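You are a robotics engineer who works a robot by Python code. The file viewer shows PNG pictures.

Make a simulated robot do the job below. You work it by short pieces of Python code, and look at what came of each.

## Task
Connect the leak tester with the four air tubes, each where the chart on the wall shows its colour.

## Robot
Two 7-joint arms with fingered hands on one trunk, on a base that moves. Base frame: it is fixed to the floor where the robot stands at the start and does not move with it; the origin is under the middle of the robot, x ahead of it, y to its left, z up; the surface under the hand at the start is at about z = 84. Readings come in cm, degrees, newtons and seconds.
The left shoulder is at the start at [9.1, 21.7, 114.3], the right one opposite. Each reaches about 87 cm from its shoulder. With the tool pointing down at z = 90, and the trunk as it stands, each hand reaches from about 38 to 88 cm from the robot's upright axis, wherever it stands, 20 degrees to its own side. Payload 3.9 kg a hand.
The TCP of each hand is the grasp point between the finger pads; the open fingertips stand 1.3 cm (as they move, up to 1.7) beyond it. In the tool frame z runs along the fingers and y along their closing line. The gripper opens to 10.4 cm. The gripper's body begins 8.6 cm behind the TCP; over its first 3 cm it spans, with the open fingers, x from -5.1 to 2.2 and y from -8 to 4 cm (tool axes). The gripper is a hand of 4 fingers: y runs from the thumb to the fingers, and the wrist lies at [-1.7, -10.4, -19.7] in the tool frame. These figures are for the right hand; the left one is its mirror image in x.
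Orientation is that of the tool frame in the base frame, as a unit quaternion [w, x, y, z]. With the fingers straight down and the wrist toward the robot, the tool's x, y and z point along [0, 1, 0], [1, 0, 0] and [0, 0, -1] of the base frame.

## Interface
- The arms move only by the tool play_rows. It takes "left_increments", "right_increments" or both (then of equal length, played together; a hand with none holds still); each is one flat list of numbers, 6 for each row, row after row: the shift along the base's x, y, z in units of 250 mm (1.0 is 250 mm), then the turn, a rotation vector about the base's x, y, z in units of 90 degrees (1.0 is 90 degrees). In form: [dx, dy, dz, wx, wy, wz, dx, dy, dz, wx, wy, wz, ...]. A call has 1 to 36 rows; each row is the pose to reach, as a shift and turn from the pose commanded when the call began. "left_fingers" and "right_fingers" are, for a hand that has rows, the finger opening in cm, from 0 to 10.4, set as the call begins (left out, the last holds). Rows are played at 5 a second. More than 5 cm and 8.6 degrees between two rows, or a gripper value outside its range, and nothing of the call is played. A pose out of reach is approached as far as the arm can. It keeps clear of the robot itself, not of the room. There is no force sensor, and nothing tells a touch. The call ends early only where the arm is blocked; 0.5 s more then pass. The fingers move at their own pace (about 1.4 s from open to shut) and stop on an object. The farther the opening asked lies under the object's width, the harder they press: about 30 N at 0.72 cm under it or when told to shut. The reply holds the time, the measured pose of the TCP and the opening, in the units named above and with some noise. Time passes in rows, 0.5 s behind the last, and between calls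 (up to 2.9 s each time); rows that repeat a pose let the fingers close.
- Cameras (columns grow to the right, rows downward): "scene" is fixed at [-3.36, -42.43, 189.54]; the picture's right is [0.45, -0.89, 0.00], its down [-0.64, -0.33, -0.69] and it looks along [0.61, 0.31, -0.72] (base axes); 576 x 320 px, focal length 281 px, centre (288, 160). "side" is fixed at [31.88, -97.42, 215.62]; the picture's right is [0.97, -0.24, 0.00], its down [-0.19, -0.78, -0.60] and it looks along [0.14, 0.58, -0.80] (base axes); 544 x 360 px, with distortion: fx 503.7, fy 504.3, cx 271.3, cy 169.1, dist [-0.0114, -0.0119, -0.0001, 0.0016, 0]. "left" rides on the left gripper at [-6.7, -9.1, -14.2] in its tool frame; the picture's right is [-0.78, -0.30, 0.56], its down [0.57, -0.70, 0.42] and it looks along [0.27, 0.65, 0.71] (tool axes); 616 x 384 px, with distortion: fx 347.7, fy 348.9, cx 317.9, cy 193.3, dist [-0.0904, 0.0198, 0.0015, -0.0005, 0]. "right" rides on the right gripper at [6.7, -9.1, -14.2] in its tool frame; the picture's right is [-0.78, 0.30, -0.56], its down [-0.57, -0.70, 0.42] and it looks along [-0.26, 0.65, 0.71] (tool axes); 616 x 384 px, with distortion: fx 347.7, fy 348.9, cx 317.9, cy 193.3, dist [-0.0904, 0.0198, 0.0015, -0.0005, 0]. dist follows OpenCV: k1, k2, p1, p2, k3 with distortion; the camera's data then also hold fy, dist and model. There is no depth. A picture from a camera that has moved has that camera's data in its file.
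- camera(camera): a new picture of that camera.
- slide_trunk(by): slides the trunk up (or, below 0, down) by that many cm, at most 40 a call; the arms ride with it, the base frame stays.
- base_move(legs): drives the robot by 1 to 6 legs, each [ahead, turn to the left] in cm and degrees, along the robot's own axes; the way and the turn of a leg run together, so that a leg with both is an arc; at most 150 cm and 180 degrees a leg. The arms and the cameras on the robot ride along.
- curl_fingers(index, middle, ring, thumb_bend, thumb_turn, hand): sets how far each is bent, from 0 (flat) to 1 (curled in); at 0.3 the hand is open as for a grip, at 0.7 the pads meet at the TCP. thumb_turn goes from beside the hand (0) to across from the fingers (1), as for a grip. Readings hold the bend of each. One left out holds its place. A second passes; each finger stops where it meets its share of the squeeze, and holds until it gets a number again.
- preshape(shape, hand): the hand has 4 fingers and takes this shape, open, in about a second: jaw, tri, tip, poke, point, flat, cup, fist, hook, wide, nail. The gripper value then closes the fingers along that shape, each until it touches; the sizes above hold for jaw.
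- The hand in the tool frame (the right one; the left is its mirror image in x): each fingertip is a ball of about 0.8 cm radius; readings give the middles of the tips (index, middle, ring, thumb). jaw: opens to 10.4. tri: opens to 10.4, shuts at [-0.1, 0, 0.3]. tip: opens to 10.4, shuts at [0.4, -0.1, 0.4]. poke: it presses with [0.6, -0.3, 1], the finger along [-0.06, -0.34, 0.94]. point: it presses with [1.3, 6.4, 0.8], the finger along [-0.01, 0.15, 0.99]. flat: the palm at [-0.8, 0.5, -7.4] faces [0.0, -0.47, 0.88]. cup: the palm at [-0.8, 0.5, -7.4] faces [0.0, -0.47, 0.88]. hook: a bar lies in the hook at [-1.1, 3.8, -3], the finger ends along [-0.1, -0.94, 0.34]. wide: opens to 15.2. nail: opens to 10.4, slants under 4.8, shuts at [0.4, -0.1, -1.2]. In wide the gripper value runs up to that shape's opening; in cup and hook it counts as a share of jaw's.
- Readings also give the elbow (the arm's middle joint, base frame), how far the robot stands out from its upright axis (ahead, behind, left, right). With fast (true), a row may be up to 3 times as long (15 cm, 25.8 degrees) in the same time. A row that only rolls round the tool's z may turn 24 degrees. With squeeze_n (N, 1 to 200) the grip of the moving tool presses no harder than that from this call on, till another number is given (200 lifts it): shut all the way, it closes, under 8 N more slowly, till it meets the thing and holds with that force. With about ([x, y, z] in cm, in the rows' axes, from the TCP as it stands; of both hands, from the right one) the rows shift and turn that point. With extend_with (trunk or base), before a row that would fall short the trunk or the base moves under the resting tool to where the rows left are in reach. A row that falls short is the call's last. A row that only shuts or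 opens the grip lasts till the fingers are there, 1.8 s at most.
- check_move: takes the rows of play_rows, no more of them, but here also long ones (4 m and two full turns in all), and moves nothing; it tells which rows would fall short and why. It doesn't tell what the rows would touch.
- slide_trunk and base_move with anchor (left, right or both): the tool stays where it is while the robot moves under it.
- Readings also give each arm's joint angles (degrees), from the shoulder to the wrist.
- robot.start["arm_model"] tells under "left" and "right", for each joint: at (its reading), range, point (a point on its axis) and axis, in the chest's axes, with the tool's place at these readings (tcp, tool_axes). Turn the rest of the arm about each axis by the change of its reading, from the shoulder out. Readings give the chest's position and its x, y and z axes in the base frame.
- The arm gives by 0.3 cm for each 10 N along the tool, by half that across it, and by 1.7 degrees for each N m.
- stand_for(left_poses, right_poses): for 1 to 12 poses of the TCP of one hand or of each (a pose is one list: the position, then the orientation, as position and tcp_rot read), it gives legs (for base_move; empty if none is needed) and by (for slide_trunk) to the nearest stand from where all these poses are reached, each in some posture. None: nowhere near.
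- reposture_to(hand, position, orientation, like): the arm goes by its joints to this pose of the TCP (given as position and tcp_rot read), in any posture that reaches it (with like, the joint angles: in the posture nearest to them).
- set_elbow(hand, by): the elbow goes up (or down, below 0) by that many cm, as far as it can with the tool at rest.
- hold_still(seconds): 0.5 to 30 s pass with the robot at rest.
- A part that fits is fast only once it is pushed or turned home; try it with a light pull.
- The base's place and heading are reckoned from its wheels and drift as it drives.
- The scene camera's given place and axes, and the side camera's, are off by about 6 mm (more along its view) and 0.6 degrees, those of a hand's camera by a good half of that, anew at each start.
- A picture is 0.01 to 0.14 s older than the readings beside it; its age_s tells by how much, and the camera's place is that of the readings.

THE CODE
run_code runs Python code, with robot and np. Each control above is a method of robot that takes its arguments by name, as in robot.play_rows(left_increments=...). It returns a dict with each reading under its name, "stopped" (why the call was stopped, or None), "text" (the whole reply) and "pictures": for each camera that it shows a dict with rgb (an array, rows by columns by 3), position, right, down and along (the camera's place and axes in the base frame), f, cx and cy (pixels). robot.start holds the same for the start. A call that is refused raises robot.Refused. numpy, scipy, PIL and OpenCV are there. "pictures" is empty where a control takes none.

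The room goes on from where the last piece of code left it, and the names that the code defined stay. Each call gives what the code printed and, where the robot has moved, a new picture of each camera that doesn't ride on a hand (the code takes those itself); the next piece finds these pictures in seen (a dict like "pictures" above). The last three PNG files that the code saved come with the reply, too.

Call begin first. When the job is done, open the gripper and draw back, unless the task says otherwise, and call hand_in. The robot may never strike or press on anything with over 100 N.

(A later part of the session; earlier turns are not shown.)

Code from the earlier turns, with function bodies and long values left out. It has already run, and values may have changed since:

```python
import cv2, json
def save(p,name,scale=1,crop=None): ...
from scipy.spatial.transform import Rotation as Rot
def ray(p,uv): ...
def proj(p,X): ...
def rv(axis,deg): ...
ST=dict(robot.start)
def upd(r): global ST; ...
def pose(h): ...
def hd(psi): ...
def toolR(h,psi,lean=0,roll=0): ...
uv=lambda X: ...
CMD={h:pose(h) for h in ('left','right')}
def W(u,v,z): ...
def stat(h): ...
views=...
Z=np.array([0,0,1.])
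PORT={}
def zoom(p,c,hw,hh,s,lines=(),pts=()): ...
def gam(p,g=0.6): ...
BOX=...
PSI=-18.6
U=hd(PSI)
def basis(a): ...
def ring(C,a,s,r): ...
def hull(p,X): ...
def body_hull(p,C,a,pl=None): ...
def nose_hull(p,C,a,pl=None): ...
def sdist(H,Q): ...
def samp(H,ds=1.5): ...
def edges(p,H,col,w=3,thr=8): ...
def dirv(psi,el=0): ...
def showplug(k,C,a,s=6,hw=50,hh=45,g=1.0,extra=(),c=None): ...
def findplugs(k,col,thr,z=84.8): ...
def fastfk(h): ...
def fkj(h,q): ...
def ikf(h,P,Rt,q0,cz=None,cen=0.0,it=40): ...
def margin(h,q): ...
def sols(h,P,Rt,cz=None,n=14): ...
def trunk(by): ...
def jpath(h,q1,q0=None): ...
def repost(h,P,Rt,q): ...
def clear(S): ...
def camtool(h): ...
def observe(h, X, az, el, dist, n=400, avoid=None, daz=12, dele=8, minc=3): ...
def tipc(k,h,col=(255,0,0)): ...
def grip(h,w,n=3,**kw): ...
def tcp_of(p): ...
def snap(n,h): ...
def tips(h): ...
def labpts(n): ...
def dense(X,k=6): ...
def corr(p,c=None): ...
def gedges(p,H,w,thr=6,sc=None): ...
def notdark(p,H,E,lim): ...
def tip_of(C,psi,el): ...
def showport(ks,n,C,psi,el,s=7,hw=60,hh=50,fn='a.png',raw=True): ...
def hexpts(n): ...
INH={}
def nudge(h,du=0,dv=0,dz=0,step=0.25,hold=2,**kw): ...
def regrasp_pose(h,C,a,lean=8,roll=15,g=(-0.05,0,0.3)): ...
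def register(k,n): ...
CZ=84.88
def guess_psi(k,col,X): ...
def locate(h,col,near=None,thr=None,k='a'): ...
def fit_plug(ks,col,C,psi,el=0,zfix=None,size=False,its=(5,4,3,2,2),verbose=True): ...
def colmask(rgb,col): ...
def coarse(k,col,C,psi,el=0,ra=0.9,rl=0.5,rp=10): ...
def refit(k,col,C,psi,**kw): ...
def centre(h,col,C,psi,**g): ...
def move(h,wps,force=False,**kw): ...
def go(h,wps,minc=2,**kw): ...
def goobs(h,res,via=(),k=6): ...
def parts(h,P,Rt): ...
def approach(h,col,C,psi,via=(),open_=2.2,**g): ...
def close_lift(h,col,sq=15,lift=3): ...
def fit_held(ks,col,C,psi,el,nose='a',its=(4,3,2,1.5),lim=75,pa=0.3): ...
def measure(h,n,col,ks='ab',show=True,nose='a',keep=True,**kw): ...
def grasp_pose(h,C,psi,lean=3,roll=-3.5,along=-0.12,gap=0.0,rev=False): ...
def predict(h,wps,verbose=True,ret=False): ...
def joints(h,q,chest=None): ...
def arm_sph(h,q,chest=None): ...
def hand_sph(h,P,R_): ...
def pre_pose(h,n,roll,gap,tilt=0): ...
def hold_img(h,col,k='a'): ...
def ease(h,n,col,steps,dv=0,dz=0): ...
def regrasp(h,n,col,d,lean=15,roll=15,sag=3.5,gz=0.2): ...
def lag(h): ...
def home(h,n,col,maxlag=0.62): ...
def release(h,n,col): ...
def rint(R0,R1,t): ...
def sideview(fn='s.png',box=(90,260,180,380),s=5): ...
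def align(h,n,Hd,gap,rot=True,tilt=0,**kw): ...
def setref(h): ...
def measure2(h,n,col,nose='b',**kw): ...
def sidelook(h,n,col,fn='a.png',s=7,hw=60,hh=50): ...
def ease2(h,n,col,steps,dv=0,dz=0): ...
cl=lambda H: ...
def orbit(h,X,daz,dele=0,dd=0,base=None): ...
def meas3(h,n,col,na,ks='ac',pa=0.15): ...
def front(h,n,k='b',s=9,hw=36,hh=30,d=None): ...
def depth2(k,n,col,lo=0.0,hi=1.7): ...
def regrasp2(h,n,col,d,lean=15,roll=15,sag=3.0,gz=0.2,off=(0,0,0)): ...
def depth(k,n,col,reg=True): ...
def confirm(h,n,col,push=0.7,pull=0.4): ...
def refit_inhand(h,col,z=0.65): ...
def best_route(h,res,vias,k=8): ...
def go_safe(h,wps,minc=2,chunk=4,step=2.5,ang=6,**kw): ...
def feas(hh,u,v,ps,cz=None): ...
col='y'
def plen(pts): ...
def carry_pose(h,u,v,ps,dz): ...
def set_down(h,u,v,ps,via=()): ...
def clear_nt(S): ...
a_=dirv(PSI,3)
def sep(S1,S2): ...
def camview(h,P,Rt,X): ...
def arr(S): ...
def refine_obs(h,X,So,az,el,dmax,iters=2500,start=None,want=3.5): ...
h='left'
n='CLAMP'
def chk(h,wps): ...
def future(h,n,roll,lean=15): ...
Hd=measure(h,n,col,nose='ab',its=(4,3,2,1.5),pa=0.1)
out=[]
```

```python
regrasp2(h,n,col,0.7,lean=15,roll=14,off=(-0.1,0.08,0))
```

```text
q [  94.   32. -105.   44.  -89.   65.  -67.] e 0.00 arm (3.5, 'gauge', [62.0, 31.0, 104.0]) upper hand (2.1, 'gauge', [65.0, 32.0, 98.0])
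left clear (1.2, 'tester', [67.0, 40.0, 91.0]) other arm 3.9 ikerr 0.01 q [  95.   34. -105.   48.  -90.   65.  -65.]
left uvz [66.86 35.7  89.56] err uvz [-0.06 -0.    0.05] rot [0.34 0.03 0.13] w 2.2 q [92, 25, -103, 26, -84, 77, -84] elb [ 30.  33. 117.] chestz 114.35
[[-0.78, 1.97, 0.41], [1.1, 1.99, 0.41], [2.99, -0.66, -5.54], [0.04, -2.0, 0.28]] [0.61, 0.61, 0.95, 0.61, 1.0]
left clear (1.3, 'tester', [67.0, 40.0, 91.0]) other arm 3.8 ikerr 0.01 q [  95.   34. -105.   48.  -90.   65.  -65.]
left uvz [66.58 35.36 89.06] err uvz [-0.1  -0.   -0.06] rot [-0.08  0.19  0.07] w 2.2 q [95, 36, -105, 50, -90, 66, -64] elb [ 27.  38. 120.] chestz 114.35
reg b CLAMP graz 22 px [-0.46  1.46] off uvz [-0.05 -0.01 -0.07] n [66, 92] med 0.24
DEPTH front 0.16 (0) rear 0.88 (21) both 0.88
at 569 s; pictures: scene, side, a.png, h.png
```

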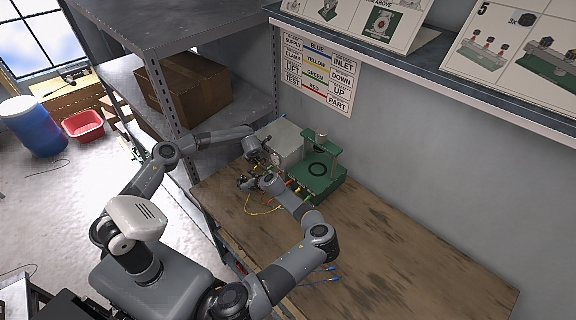

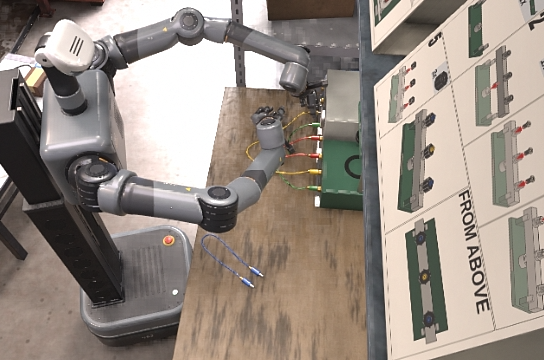

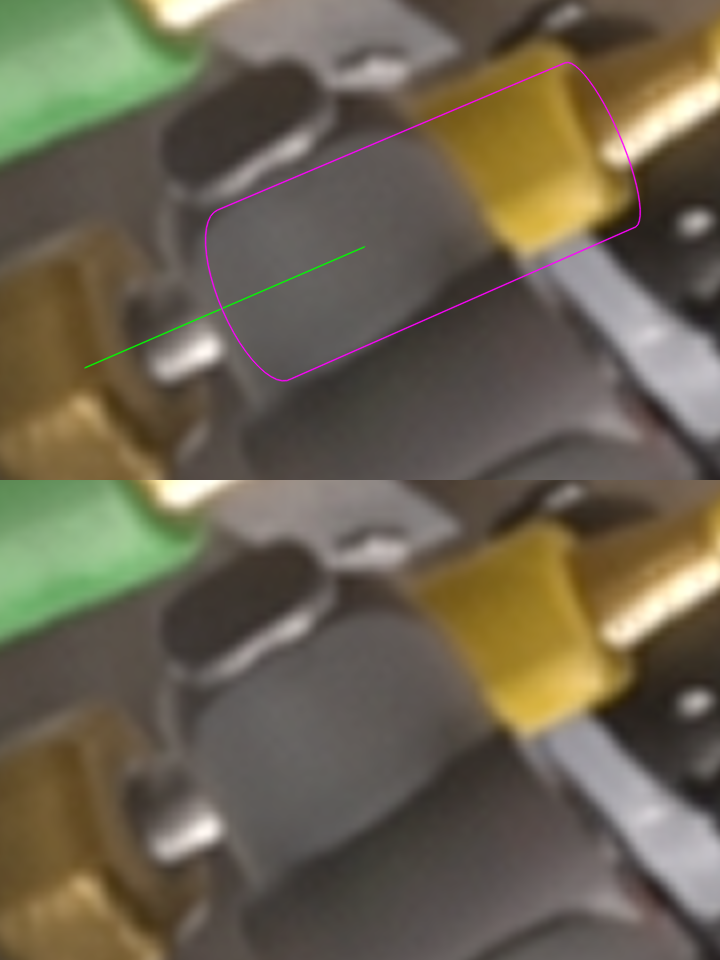

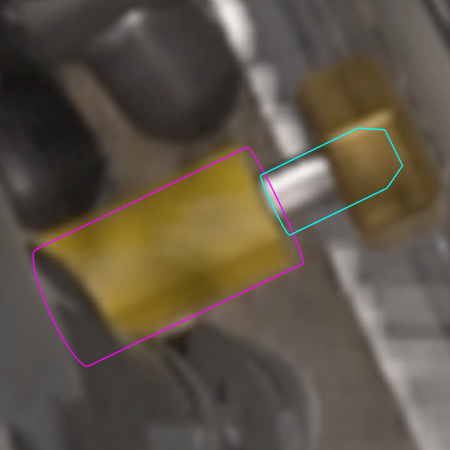

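```python
d=home(h,n,col,maxlag=0.72)
if d>1.3: print(confirm(h,n,col))
```

```text
left uvz [66.6  35.34 89.09] err uvz [-0.08 -0.03 -0.03] rot [-0.08  0.19  0.07] w 0.67 q [95, 36, -105, 50, -90, 66, -64] elb [ 27.  37. 120.] chestz 114.35
[[-0.72, 1.17, 0.35], [1.14, 1.09, 0.36], [3.0, -0.39, -6.32], [-0.01, -1.2, 0.1]] [0.67, 0.68, 1.0, 0.66, 1.0]
reg b CLAMP graz 23 px [-2.06  0.82] off uvz [-0.1   0.04 -0.01] n [63, 90] med 0.20
DEPTH front 0.74 (29) rear 0.82 (22) both 0.74
push 0.35 lag 0.21 depth 0.74 0.67
reg b CLAMP graz 23 px [-0.74  1.19] off uvz [-0.05  0.   -0.05] n [55, 91] med 0.23
DEPTH front 0.86 (24) rear 0.96 (21) both 0.86
push 0.70 lag 0.47 depth 0.86 0.67
reg b CLAMP graz 23 px [-1.33  1.18] off uvz [-0.08  0.01 -0.04] n [65, 92] med 0.23
DEPTH front 0.98 (20) rear 1.06 (21) both 0.98
push 1.05 lag 0.60 depth 0.98 0.66
reg b CLAMP graz 23 px [-1.03  1.29] off uvz [-0.07  0.01 -0.05] n [53, 89] med 0.22
DEPTH front 1.50 (4) rear 1.56 (18) both 1.52
push 1.25 lag 0.57 depth 1.52 0.66
reg b CLAMP graz 22 px [-2.04  1.45] off uvz [-0.11  0.03 -0.04] n [53, 89] med 0.25
DEPTH front 1.50 (5) rear 1.42 (18) both 1.50
PULL lag 0.07 depth 1.50
reg b CLAMP graz 23 px [-2.23 -0.77] off uvz [-0.08  0.06  0.08] n [51, 91] med 0.21
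DEPTH front 1.52 (2) rear 1.38 (20) both 1.54
push lag 0.42
reg b CLAMP graz 22 px [-1.43  0.42] off uvz [-0.07  0.03  0.  ] n [51, 88] med 0.25
DEPTH front 1.50 (7) rear 1.56 (18) both 1.52
pull lag 0.41
(np.float64(1.54), np.float64(1.52))
at 580 s; pictures: scene, side, a.png
```

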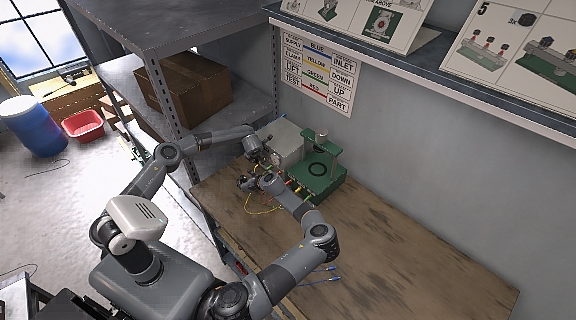

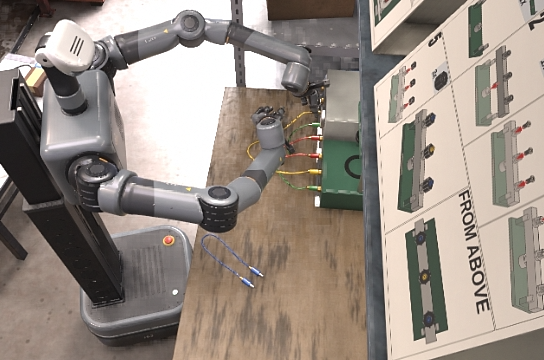

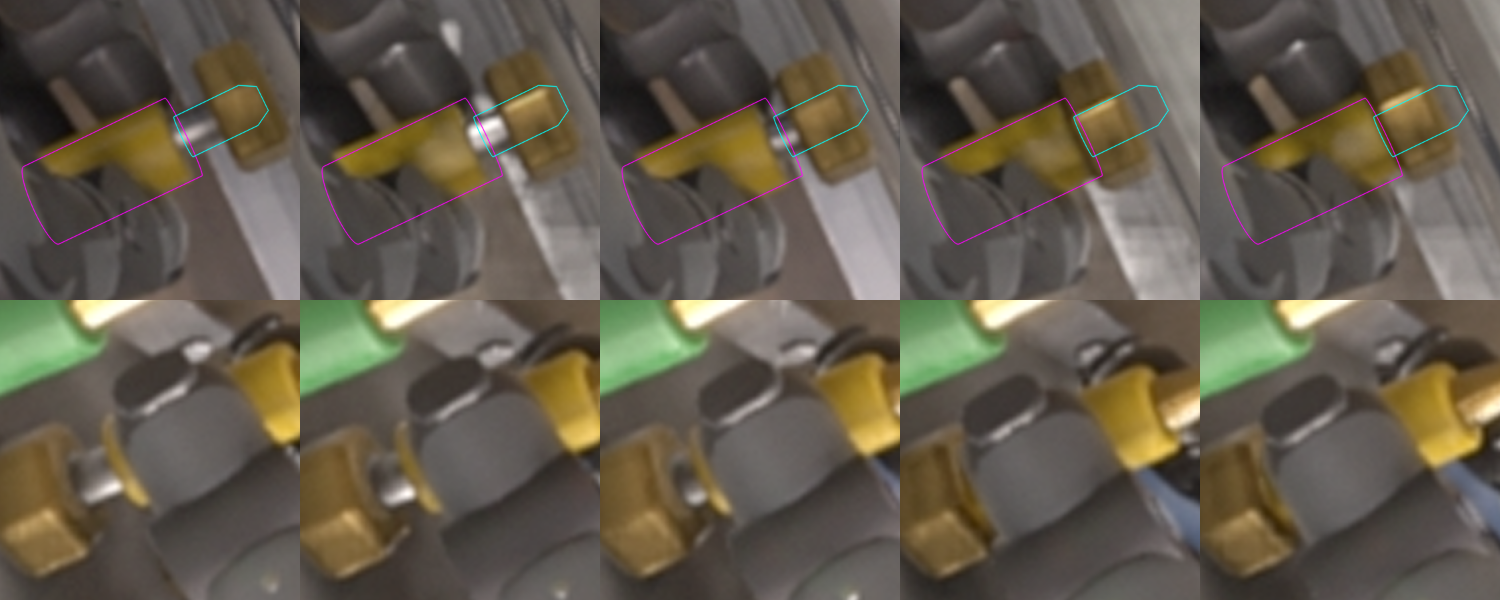

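```python
grip(h,2.4,3)
go(h,[(CMD[h][0]+W(-0.6,0.3,3.5),CMD[h][1]),(CMD[h][0]+W(-1,2,7),CMD[h][1])],minc=0.3,step=1)
save(front(h,n,d=1.44,hw=50,hh=30,s=7),'a.png');depth2('b',n,col,0,1.8)
snap('r_rack','right');snap('l_rack','left')
save(cv2.resize(gam(views['r_rack'],0.7)['rgb'][::-1,::-1],None,fx=2.5,fy=2.5,interpolation=cv2.INTER_CUBIC),'b.png')
save(cv2.resize(gam(views['l_rack'],0.7)['rgb'],None,fx=2.5,fy=2.5,interpolation=cv2.INTER_CUBIC),'c.png')
```

```text
left uvz [67.12 35.29 89.08] err uvz [-0.09 -0.07 -0.04] rot [0.01 0.33 0.07] w 2.34 q [94, 35, -105, 48, -90, 66, -65] elb [ 28.  37. 120.] chestz 114.43
[[-0.94, 1.99, 0.38], [1.1, 2.03, 0.43], [2.96, -0.72, -5.37], [-0.04, -2.12, 0.27]] [0.6, 0.61, 0.95, 0.6, 1.0]
left clear (1.3, 'tester', [67.0, 36.0, 91.0]) other arm 5.4 ikerr 0.0 q [ 100.   39. -103.   50.  -89.   70.  -69.]
left uvz [66.04 37.43 96.29] err uvz [-0.17  0.07  0.17] rot [0.01 0.23 0.2 ] w 2.34 q [100, 42, -105, 52, -87, 70, -68] elb [ 26.  39. 123.] chestz 114.32
reg b CLAMP graz 22 px [-2.74  1.09] off uvz [-0.14  0.05 -0.01] n [57, 93] med 0.23
DEPTH front 1.36 (24) rear 1.42 (23) both 1.36
at 584 s; pictures: scene, side, a.png, b.png, c.png
```

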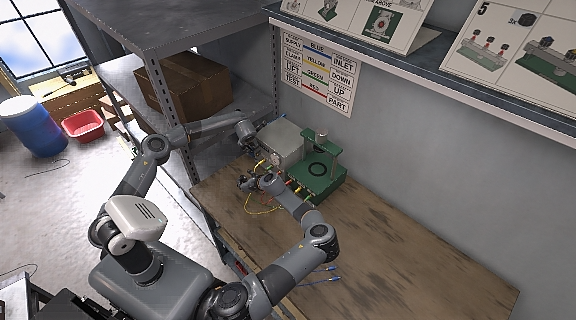

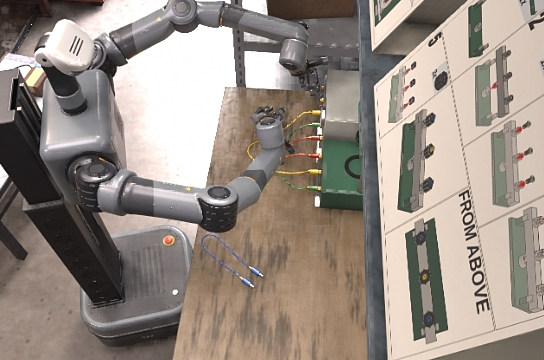

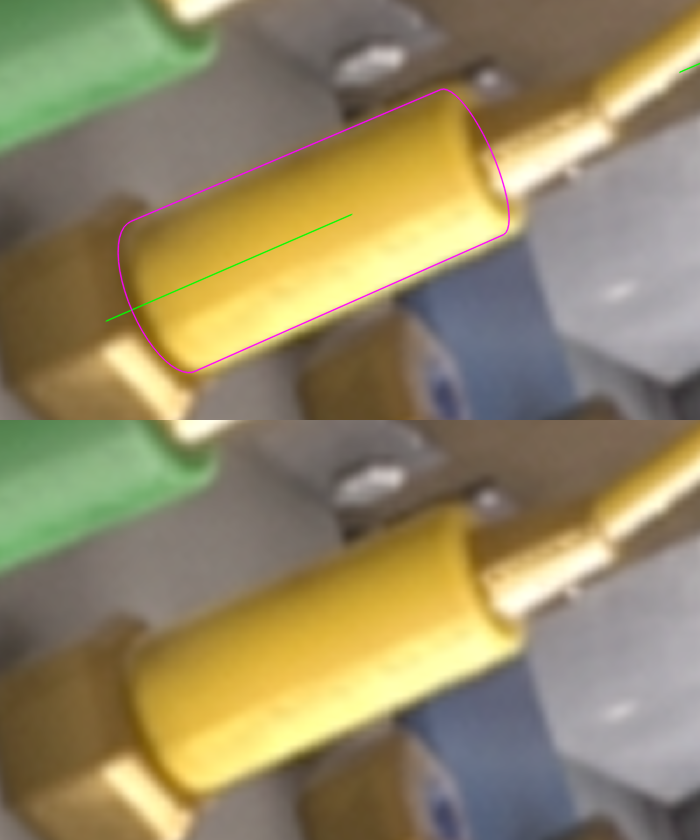

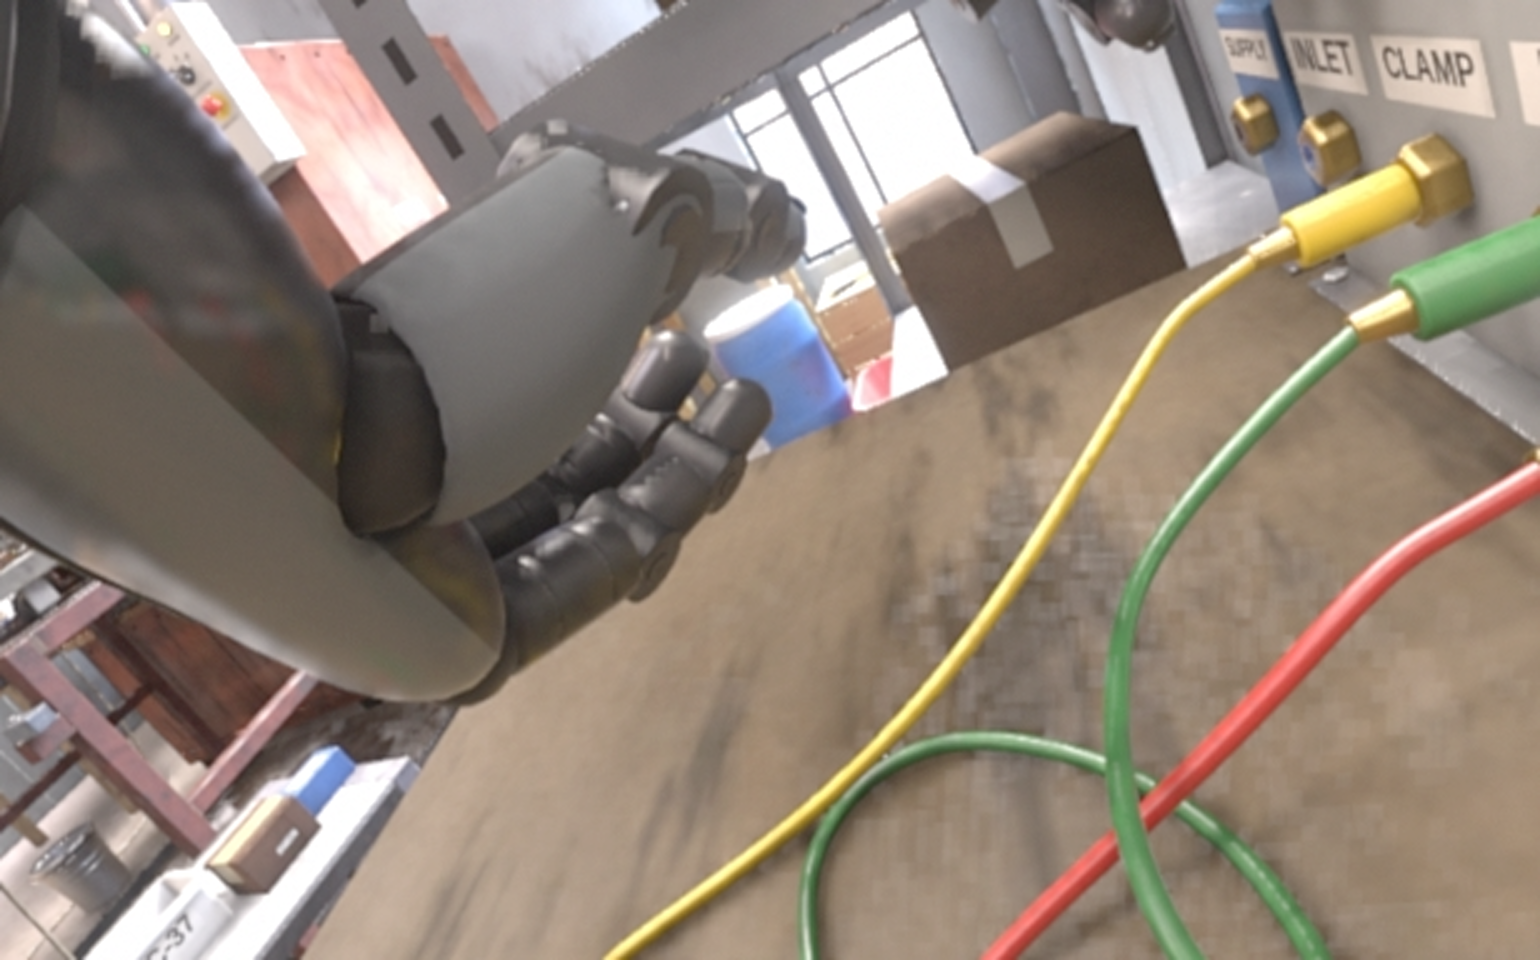

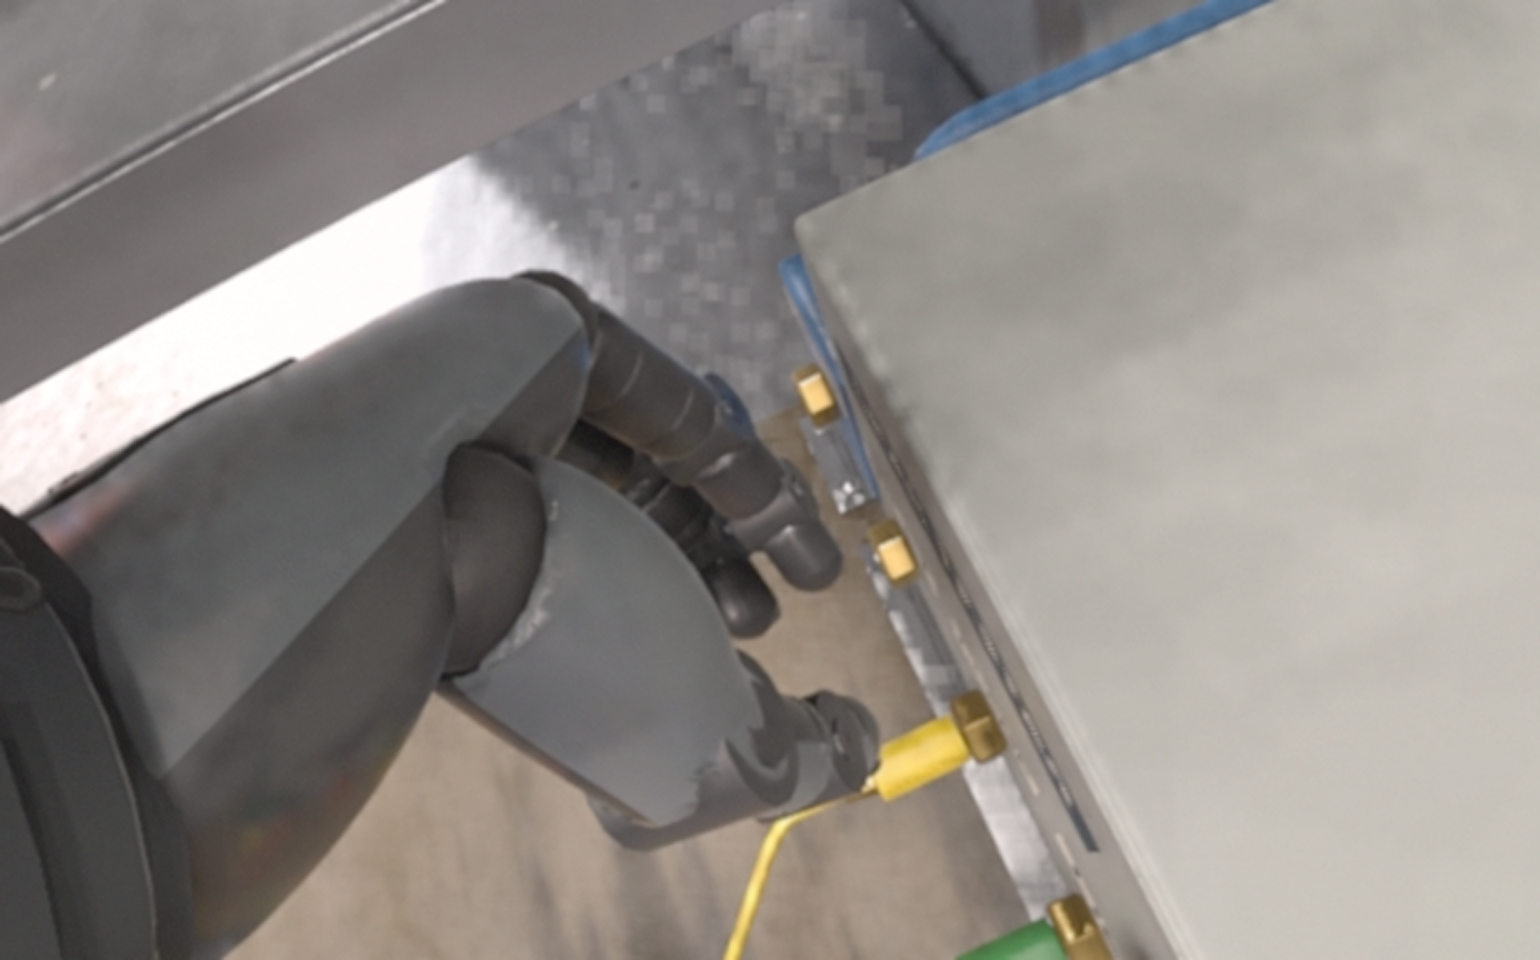

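```python
pl=corr(views['l_rack']);pr=corr(views['r_rack'])
def vzline(p,px):
    o,d=ray(p,px);o=uv(o);d=uv(d);return o[1:],d[1:]/np.linalg.norm(d[1:])
def isect(l1,l2):
    t=np.linalg.solve(np.array([l1[1],-l2[1]]).T,l2[0]-l1[0]);return l1[0]+l1[1]*t[0]
L=lambda x,y:np.array([x/2.5-0.3,y/2.5-0.3]);Rr_=lambda x,y:np.array([615-(x/2.5-0.3),383-(y/2.5-0.3)])
for nm,ls,rs in (('bottom',[(0,403),(400,190),(790,0)],[(720,110),(910,12)]),('top',[(0,243),(445,0)],[(490,130),(690,0)])):
    print(nm,[isect(vzline(pl,L(*a_)),vzline(pr,Rr_(*b_))).round(1).tolist() for a_ in ls for b_ in rs])
# post edges on plane v=51.5
for px in ((322,5),(445,200),(425,5),(495,140)):
    o,d=ray(pr,Rr_(*px));o=uv(o);d=uv(d);print(px,[(o+d*(vv-o[1])/d[1]).round(1).tolist() for vv in (51,53)])
print(ST.keys())
```

```text
bottom [[53.4, 98.6], [54.1, 98.1], [53.3, 98.6], [54.0, 98.1], [53.3, 98.6], [54.0, 98.1]]
top [[52.4, 103.1], [52.7, 103.0], [52.4, 103.1], [52.7, 103.0]]
(322, 5) [[38.5, 51.0, 111.2], [37.4, 53.0, 111.9]]
(445, 200) [[38.4, 51.0, 101.6], [37.3, 53.0, 101.8]]
(425, 5) [[42.8, 51.0, 108.6], [41.9, 53.0, 109.1]]
(495, 140) [[42.2, 51.0, 102.5], [41.3, 53.0, 102.7]]
dict_keys(['stopped', 'text', 'time_s', 'left_position', 'left_tcp_rot', 'left_gripper_width', 'left_shape', 'left_bend', 'left_fingertips', 'left_joint angles', 'left_elbow', 'right_position', 'right_tcp_rot', 'right_gripper_width', 'right_shape', 'right_bend', 'right_fingertips', 'right_joint angles', 'right_elbow', 'trunk travel left (down, up)', 'robot x, y, heading', 'stands out', 'chest position', 'chest axes', 'pictures', 'arm_model', "left joints allow a turn about the tool's z of", "right joints allow a turn about the tool's z of", 'stopped in row 14 (left hand)'])
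at 584 s; pictures: none, as the robot has not moved
```

```python
R0=CMD['right'][1];Rn=toolR('right',-30,5,5)
go('right',[(CMD['right'][0]+W(0,-6,5),R0),(W(55,4,102),rint(R0,Rn,0.5)),(W(52,-16,98),Rn)])
go_safe('left',[(W(62,33,99),CMD['left'][1]),(W(53,24,101),toolR('left',PSI-10,8,10))],minc=1.3,chunk=5)
print(ST['robot x, y, heading'],ST['chest axes'])
```

```text
right clear (7.8, 'table', [51.0, 26.0, 93.0]) other arm 10.1 ikerr 0.0 q [ 123.   82. -127.  110.  -82.   97.  -20.]
right uvz [ 52.01 -15.96  98.01] err uvz [0.01 0.04 0.01] rot [-0.19 -0.31  0.01] w 2.51 q [124, 80, -128, 109, -81, 96, -21] elb [ 34. -34. 131.] chestz 114.1
left arm (6.8, 'rack', [34.0, 38.0, 128.0]) elb [ 22.  40. 129.]
left arm (10.1, 'rack', [32.0, 35.0, 130.0]) elb [ 22.  39. 131.]
left uvz [ 52.77  23.96 101.25] err uvz [-0.23 -0.04  0.25] rot [ 0.18 -0.12 -0.01] w 2.34 q [116, 49, -104, 88, -86, 84, -57] elb [ 22.  39. 131.] chestz 114.03
[0.01, -0.02, -0.8] [[0.9998, -0.0182, 0.0], [0.0182, 0.9998, 0.0004], [0.0, -0.0004, 1.0]]
at 591 s; pictures: scene, side
```

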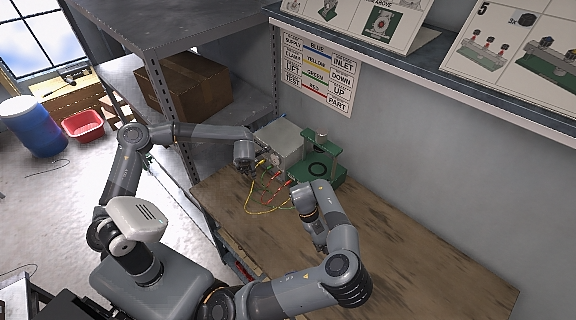

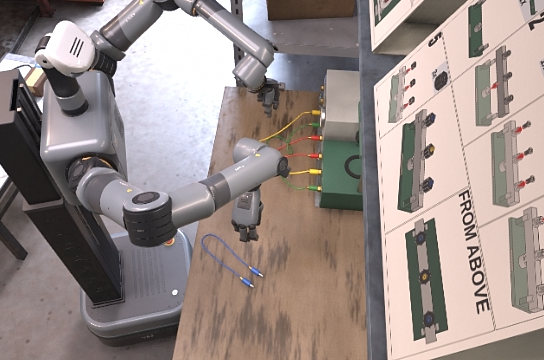

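```python
_ikf0=ikf
def ikf(h,P,Rt,q0,cz=None,cen=0.0,it=40):
    Cx=np.array(ST['chest axes']).T;c=np.array(ST['chest position'],float)
    if cz is not None: c[2]=cz
    return _ikf0(h,c+Cx.T@(np.array(P)-c),Cx.T@Rt,q0,cz,cen,it)
print(ikf('left',*CMD['left'],ST['left_joint angles']),ST['left_joint angles'])
BOX.pop('rack');BOX['post']=((36.5,50.3,0),(43,56,200));BOX['beam']=((37,52.2,98),(95,140,103.6));BOX['rackup']=((37,54,103),(95,140,200));BOX['racklow']=((37,57,0),(95,140,100));BOX['rackfront']=((36.5,50.3,0),(40,140,200))
BOX['sup']=((69.65,44,84),(78,50,96))
CA0=ST['chest axes'];INH_s=INH['left'];INH['left']=(np.array([0.12,-0.1,0.68]),np.array([-1,0,0.045])/np.hypot(1,0.045))
for turn in (-4,-8,-12):
    ST['chest axes']=(np.array(CA0)@rv(Z,turn).T).tolist()
    for nn,roll in (('INLET',8),('SUPPLY',0)):
        q=np.array([95,35,-104,47,-85,78,-74.])
        for gap in (6,3,-0.85):
            Pq,Rq=pre_pose('left',nn,roll,gap,3);q,e=ikf('left',Pq,Rq,q,it=100)
            print(turn,nn,gap,q.round(),'e %.2f'%e,clear(arm_sph('left',q)),clear(hand_sph('left',Pq,Rq)[1:]))
        Pr,Rr=regrasp_pose('left',PORT[nn]+U*0.7-a_*2.675,a_,lean=12,roll=roll,g=(0,0,0.2));q,e=ikf('left',Pr,Rr,q,it=100)
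        print(turn,nn,'regr',q.round(),'e %.2f'%e,clear(arm_sph('left',q)),clear(hand_sph('left',Pr,Rr)[1:]))
ST['chest axes']=CA0
```

```text
(array([ 115.41,   48.88, -104.26,   87.49,  -85.73,   83.48,  -57.41]), np.float64(0.001774435602174286)) [115.7, 49.3, -104.3, 88.2, -85.8, 83.7, -57.1]
-4 INLET 6 [  97.   52. -109.   64.  -92.   74.  -70.] e 0.00 (2.8, 'post', [36.0, 42.0, 120.0]) (4.8, 'tester', [65.0, 34.0, 106.0])
-4 INLET 3 [  95.   45. -108.   53.  -91.   75.  -74.] e 0.00 (4.2, 'rackfront', [38.0, 41.0, 120.0]) (3.2, 'tester', [68.0, 34.0, 106.0])
-4 INLET -0.85 [  92.   35. -106.   34.  -89.   75.  -83.] e 0.00 (2.5, 'tester', [64.0, 36.0, 105.0]) (0.9, 'sup', [68.0, 46.0, 92.0])
-4 INLET regr [  94.   43. -108.   50.  -93.   67.  -68.] e 0.00 (4.3, 'tester', [61.0, 36.0, 104.0]) (1.6, 'sup', [67.0, 45.0, 92.0])
-4 SUPPLY 6 [  97.   52. -113.   60.  -98.   73.  -71.] e 0.00 (1.8, 'post', [36.0, 43.0, 120.0]) (0.1, 'beam', [60.0, 50.0, 97.0])
-4 SUPPLY 3 [  95.   45. -112.   49.  -96.   73.  -76.] e 0.01 (3.2, 'post', [38.0, 42.0, 119.0]) (0.1, 'beam', [63.0, 50.0, 97.0])
-4 SUPPLY -0.85 [  91.   34. -109.   28.  -93.   73.  -86.] e 0.00 (2.0, 'tester', [64.0, 40.0, 105.0]) (0.1, 'beam', [66.0, 50.0, 97.0])
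-4 SUPPLY regr [  94.   43. -112.   46.  -98.   65.  -70.] e 0.00 (3.7, 'post', [39.0, 41.0, 118.0]) (0.5, 'beam', [65.0, 50.0, 96.0])
-8 INLET 6 [  97.   59. -111.   69.  -93.   74.  -68.] e 0.00 (2.3, 'post', [37.0, 43.0, 121.0]) (4.8, 'tester', [65.0, 34.0, 106.0])
-8 INLET 3 [  95.   53. -109.   59.  -91.   74.  -72.] e 0.00 (3.6, 'rackfront', [39.0, 42.0, 120.0]) (3.2, 'tester', [68.0, 34.0, 106.0])
-8 INLET -0.85 [  93.   44. -108.   42.  -89.   75.  -79.] e 0.00 (2.5, 'tester', [64.0, 36.0, 105.0]) (0.9, 'sup', [68.0, 46.0, 92.0])
-8 INLET regr [  94.   51. -109.   56.  -94.   66.  -65.] e 0.00 (4.1, 'post', [40.0, 41.0, 119.0]) (1.6, 'sup', [67.0, 45.0, 92.0])
-8 SUPPLY 6 [  98.   59. -114.   66.  -99.   73.  -69.] e 0.00 (1.3, 'post', [37.0, 44.0, 121.0]) (0.1, 'beam', [60.0, 50.0, 97.0])
-8 SUPPLY 3 [  95.   53. -113.   55.  -97.   73.  -74.] e 0.00 (2.6, 'rackfront', [39.0, 43.0, 120.0]) (0.1, 'beam', [63.0, 50.0, 97.0])
-8 SUPPLY -0.85 [  92.   43. -111.   38.  -94.   73.  -81.] e 0.00 (2.0, 'tester', [64.0, 40.0, 105.0]) (0.1, 'beam', [66.0, 50.0, 97.0])
-8 SUPPLY regr [  94.   51. -113.   53.  -99.   65.  -67.] e 0.00 (3.1, 'rackfront', [39.0, 42.0, 119.0]) (0.5, 'beam', [65.0, 50.0, 96.0])
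-12 INLET 6 [  97.   66. -112.   73.  -94.   74.  -66.] e 0.00 (2.0, 'rackfront', [37.0, 43.0, 121.0]) (4.8, 'tester', [65.0, 34.0, 106.0])
-12 INLET 3 [  96.   60. -111.   64.  -92.   74.  -70.] e 0.00 (3.1, 'rackfront', [39.0, 42.0, 121.0]) (3.2, 'tester', [68.0, 34.0, 106.0])
-12 INLET -0.85 [  93.   52. -109.   49.  -90.   74.  -77.] e 0.00 (2.5, 'tester', [64.0, 36.0, 105.0]) (0.9, 'sup', [68.0, 46.0, 92.0])
-12 INLET regr [  95.   58. -111.   62.  -95.   66.  -63.] e 0.00 (3.6, 'post', [40.0, 41.0, 120.0]) (1.6, 'sup', [67.0, 45.0, 92.0])
-12 SUPPLY 6 [  98.   66. -116.   70. -100.   73.  -67.] e 0.00 (1.0, 'rackfront', [37.0, 44.0, 121.0]) (0.1, 'beam', [60.0, 50.0, 97.0])
-12 SUPPLY 3 [  96.   60. -114.   60.  -98.   73.  -72.] e 0.00 (2.1, 'post', [39.0, 43.0, 120.0]) (0.1, 'beam', [63.0, 50.0, 97.0])
-12 SUPPLY -0.85 [  92.   52. -112.   45.  -95.   73.  -78.] e 0.00 (2.0, 'tester', [64.0, 40.0, 105.0]) (0.1, 'beam', [66.0, 50.0, 97.0])
-12 SUPPLY regr [  94.   58. -114.   58. -100.   65.  -65.] e 0.00 (2.6, 'rackfront', [40.0, 43.0, 119.0]) (0.5, 'beam', [65.0, 50.0, 96.0])
at 591 s; pictures: none, as the robot has not moved
```

```python
INH['left']=INH_s
snap('pre','left');[register('pre',nn) for nn in ('INLET',)]
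r=upd(robot.base_move(legs=[[0,-4]]));print(r['text'][:400])
r=upd(robot.hold_still(seconds=0.5))
for hh in ('left','right'): CMD[hh]=pose(hh);stat(hh)
print(ST['robot x, y, heading'],ST['chest axes'],ST['chest position'])
snap('a','left');register('a','INLET');register('a','SUPPLY')
p=corr(views['a']);views['a']['off']=np.zeros(3);p=corr(views['a'])
save(zoom(gam(p,0.8),proj(p,PORT['CLAMP']),110,80,5,[(cl(hull(p,hexpts(nn))),(0,0,255)) for nn in PORT]+[(cl(proj(p,dense(labpts(nn)))),(255,0,0)) for nn in PORT]),'a.png')
```

```text
reg pre INLET graz 20 px [-1.14  1.47] off uvz [ 0.18 -0.    0.07] n [32, 54] med 0.36
time_s: 591.9
left_position: [57.95, 1.96, 101.05]
left_tcp_rot: [0.043, 0.273, 0.956, -0.101]
left_gripper_width: 2.34
left_shape: tri
left_bend: [0.6, 0.61, 0.95, 0.6, 1.0]
left_fingertips: [[-0.94, 1.99, 0.38], [1.1, 2.03, 0.43], [2.96, -0.72, -5.37], [-0.04, -2.12, 0.27]]
left_joint angles: [115.6, 49.1, -104.3, 88.0, -85.8, 83.6, -57.2]
left_elbow: [35.17, 27.81, 130.81]
right_position: [41.9
left uvz [ 54.29  20.39 101.05] err uvz [0. 0. 0.] rot [0. 0. 0.] w 2.34 q [116, 49, -104, 88, -86, 84, -57] elb [ 24.  38. 131.] chestz 113.96
right uvz [ 50.79 -19.66  97.92] err uvz [0. 0. 0.] rot [0. 0. 0.] w 2.51 q [125, 80, -129, 109, -80, 96, -21] elb [ 32. -36. 131.] chestz 113.96
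[-0.06, -0.17, -5.0] [[0.9963, -0.086, -0.0001], [0.086, 0.9963, 0.0005], [0.0001, -0.0005, 1.0]] [0.0, -0.18, 113.96]
reg a INLET graz 18 px [-0.39 -0.13] off uvz [ 0.02 -0.03 -0.02] n [34, 47] med 0.41
reg a SUPPLY graz 16 px [-0.6  -0.39] off uvz [ 0.03 -0.06 -0.06] n [27, 47] med 0.34
at 592 s; pictures: scene, side, a.png
```

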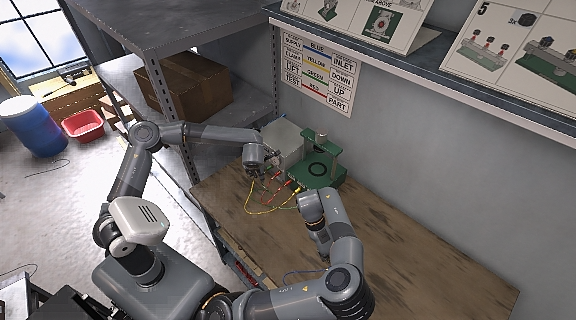

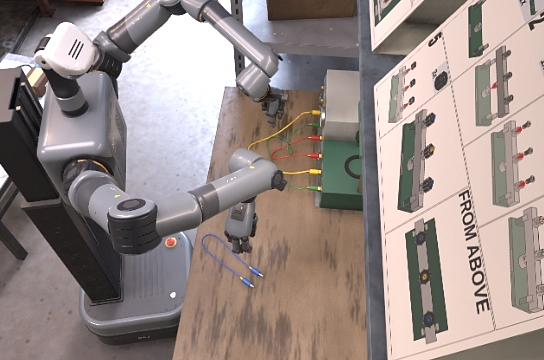

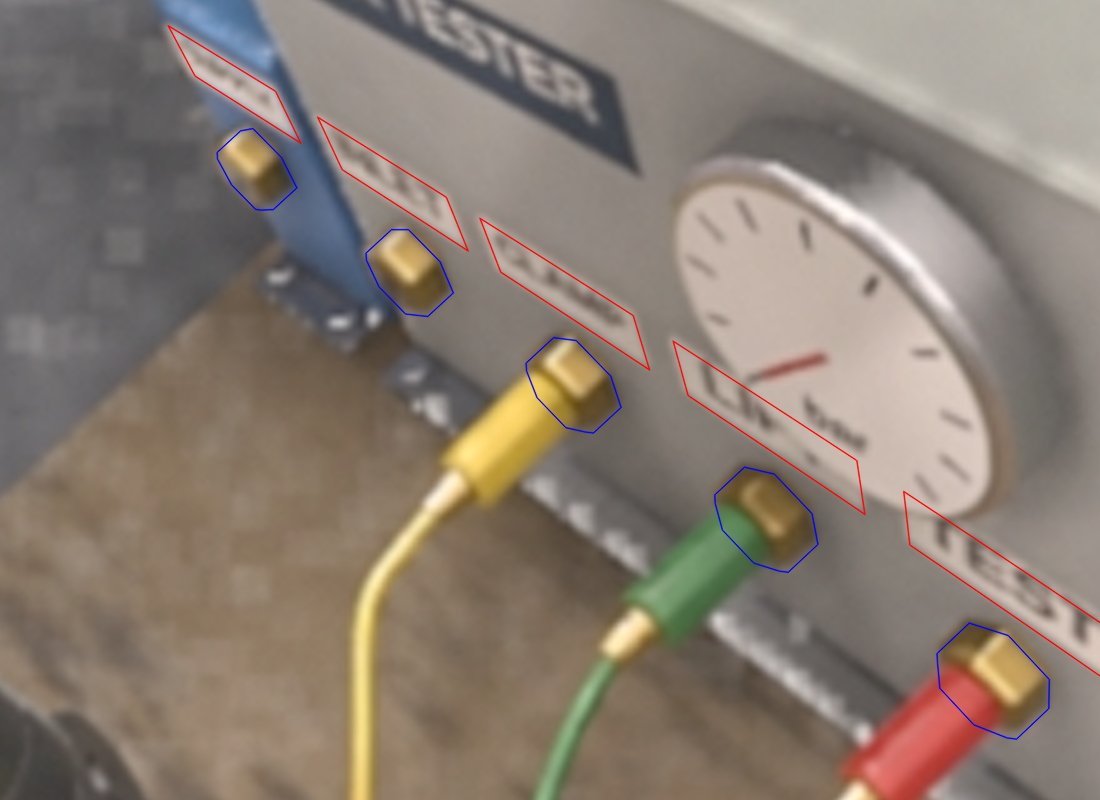

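```python
old={'left':(W(53,24,101),toolR('left',PSI-10,8,10)),'right':(W(52,-16,98),toolR('right',-30,5,5))}
for hh in old:
    Rm_=CMD[hh][1];w=Rot.from_matrix(Rm_@old[hh][1].T).as_rotvec();print(hh,np.degrees(w))
D=rv(Z,-4.0);sh=np.array([-0.08,-0.18,0])
for hh in old:
    Pn=D@old[hh][0]+sh;print(hh,'model',uv(Pn),'read',uv(CMD[hh][0]));CMD[hh]=(Pn,D@old[hh][1])
def feas2(hh,u,v,ps):
    Pg,Rg=grasp_pose(hh,W(u,v,CZ),ps,lean=2,roll=-3,gap=-0.1);s=sols(hh,Pg,Rg,n=8)
    return (s['F'][0],s['F'][2]) if 'F' in s else '-'
for (u,v) in ((42,28),(42,33),(44,37),(47,38)):
    print((u,v),'L',[feas2('left',u,v,ps) for ps in (10,35,60,80)],'R',[feas2('right',u,v,ps) for ps in (10,35,60,80)])
```

```text
left [ 0.2  -0.13 -3.96]
right [-0.12 -0.04 -4.05]
left model [ 54.53  20.05 101.  ] read [ 54.29  20.39 101.05]
right model [ 50.74 -19.78  98.  ] read [ 50.79 -19.66  97.92]
(42, 28) L [(22, 8.3), (19, 7.9), (17, 6.9), (18, 4.4)] R [(6, 8.5), (16, 10.9), (25, 11.0), (33, 11.0)]
(42, 33) L [(22, 7.3), (18, 6.2), (16, 4.0), (16, 1.8)] R ['-', (4, 7.3), (16, 10.5), (24, 11.0)]
(44, 37) L [(21, 5.2), (17, 4.4), (14, 2.6), '-'] R ['-', '-', (7, 7.9), (17, 10.9)]
(47, 38) L [(22, 5.2), (16, 4.9), (11, 3.5), (10, 1.7)] R ['-', '-', (2, 7.3), (15, 10.5)]
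at 592 s; pictures: none, as the robot has not moved
```

```python
Lup=(W(54,22,117),toolR('left',PSI-20,10,5));go_safe('left',[Lup],minc=3,chunk=6)
h='right';col='b';B1=W(51.6,-21.6,CZ);B2=W(49.6,-25.1,CZ)
Pg,Rg=grasp_pose(h,B1,-45,lean=2,roll=-3,gap=-0.1);print(sols(h,Pg,Rg))
go(h,[(Pg+Z*6-hd(-45)*4,Rg)],fingers=2.2,hold=2)
B1,q1=locate(h,'b',near=B1);B2,q2=locate(h,'b',near=B2)
save(np.hstack([showplug('a',B1,hd(q1),6,50,50,0.9),showplug('a',B2,hd(q2),6,50,50,0.9)]),'g.png');save(views['a']['rgb'],'a.png')
```

```text
left arm (12.6, 'rackfront', [29.0, 34.0, 137.0]) elb [ 20.  38. 135.]
left arm (13.0, 'post', [30.0, 33.0, 138.0]) elb [ 20.  38. 136.]
left uvz [ 53.8   22.19 117.08] err uvz [-0.2   0.19  0.08] rot [0.09 0.1  0.05] w 2.34 q [128, 56, -100, 83, -84, 94, -74] elb [ 20.  38. 136.] chestz 113.92
{'F': (17, [93, 70, -113, 95, -86, 98, -12], 10.9), 'N': (1, [92, 72, -110, 117, 96, -99, -171], 10.9)}
right clear (6.0, 'table', [48.0, -20.0, 92.0]) other arm 22.3 ikerr 0.0 q [ 116.   70. -131.  105.  -74.   95.   -9.]
right uvz [ 48.17 -19.78  91.25] err uvz [ 0.09  0.17 -0.09] rot [-0.25 -0.09 -0.12] w 2.38 q [113, 70, -128, 104, -76, 96, -9] elb [ 36. -33. 129.] chestz 113.89
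a b [403.91  37.38] 3407 [ 18.77 -66.84  84.88]
a b [456.82  26.37] 1235 [-11.83 -93.72  84.88]
a b [490.89  18.55] 798 [ -56.85 -133.89   84.88]
a b [517.5    6.04] 221 [-168.7  -241.05   84.88]
a b [390.01  80.91] 2732 [ 27.67 -50.31  84.88]
a b [378.63 118.18] 694 [ 32.55 -41.09  84.88]
a b [237.78 207.28] 711 [ 50.41 -25.34  84.88]
a b [206.24 248.44] 934 [ 52.53 -21.98  84.88]
b uvz [ 52.53 -21.97  84.88] psi -50.4 el 0.0 n [65] med 0.16
a b [404.35  37.61] 3302 [ 18.65 -66.86  84.88]
a b [456.47  26.18] 1210 [-11.64 -93.66  84.88]
a b [490.83  18.7 ] 770 [ -56.58 -133.57   84.88]
a b [517.45   5.98] 219 [-168.68 -241.11   84.88]
a b [390.    80.95] 2706 [ 27.68 -50.3   84.88]
a b [378.61 118.19] 693 [ 32.56 -41.08  84.88]
a b [237.76 207.3 ] 711 [ 50.42 -25.33  84.88]
a b [206.26 248.47] 931 [ 52.53 -21.98  84.88]
b uvz [ 50.38 -25.33  84.88] psi -51.7 el 0.0 n [58] med 0.19
at 596 s; pictures: scene, side, g.png, a.png
```

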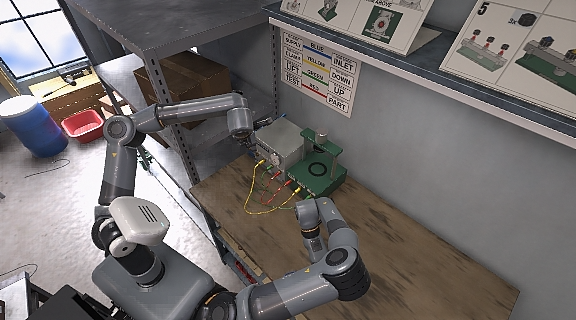

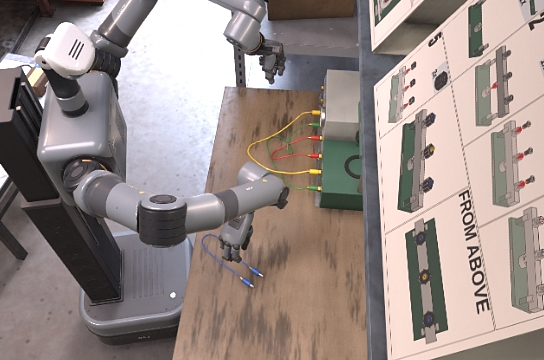

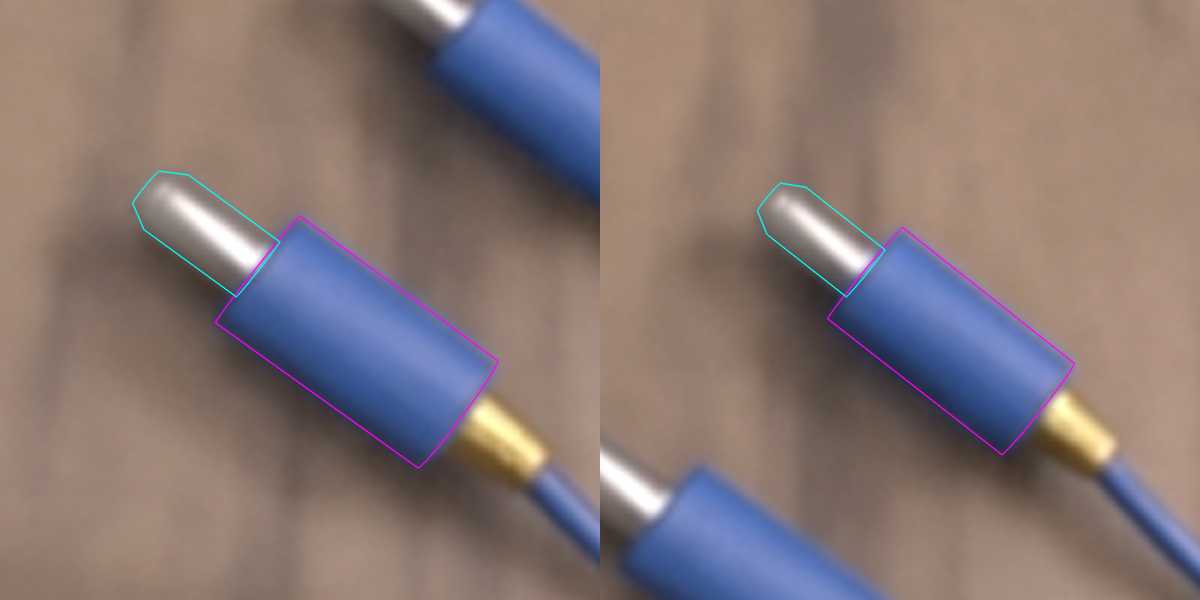

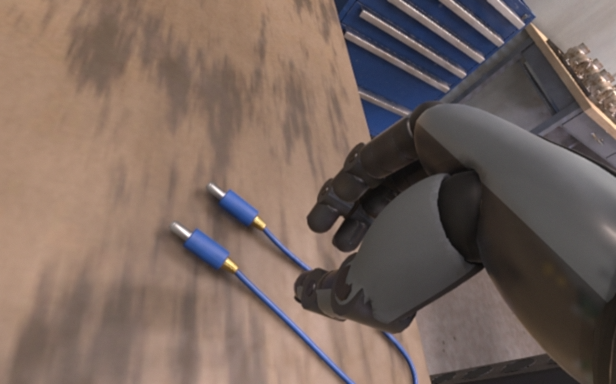

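```python
B1,q1=approach(h,'b',B1,q1,lean=2,roll=-3,gap=-0.1,along=-0.12,open_=2.0)
```

```text
right clear (3.2, 'table', [50.0, -21.0, 89.0]) other arm 25.0 ikerr 0.0 q [ 107.   67. -128.   97.  -74.   93.   -8.]
right uvz [ 50.36 -20.4   87.45] err uvz [ 0.15  0.23 -0.09] rot [-0.22 -0.01  0.23] w 1.97 q [106, 66, -128, 96, -74, 93, -8] elb [ 38. -32. 126.] chestz 113.89
b uvz [ 52.53 -21.95  84.88] psi -50.5 el -0.0 n [72] med 0.12
right uvz [ 52.51 -22.16  85.48] err uvz [0.09 0.25 0.14] rot [-0.23 -0.14 -0.08] w 2.26 q [101, 66, -126, 90, -77, 92, -11] elb [ 38. -32. 125.] chestz 113.99
in tool (array([-0.03, -0.13,  0.44]), array([ 1.  , -0.  ,  0.04])) tips z [85.09 85.02 85.02] [[0.8, 1.78, 0.36], [-1.12, 1.7, 0.36], [-3.01, -0.69, -5.43], [0.04, -1.93, 0.21]]
at 601 s; pictures: scene, side, g.png
```

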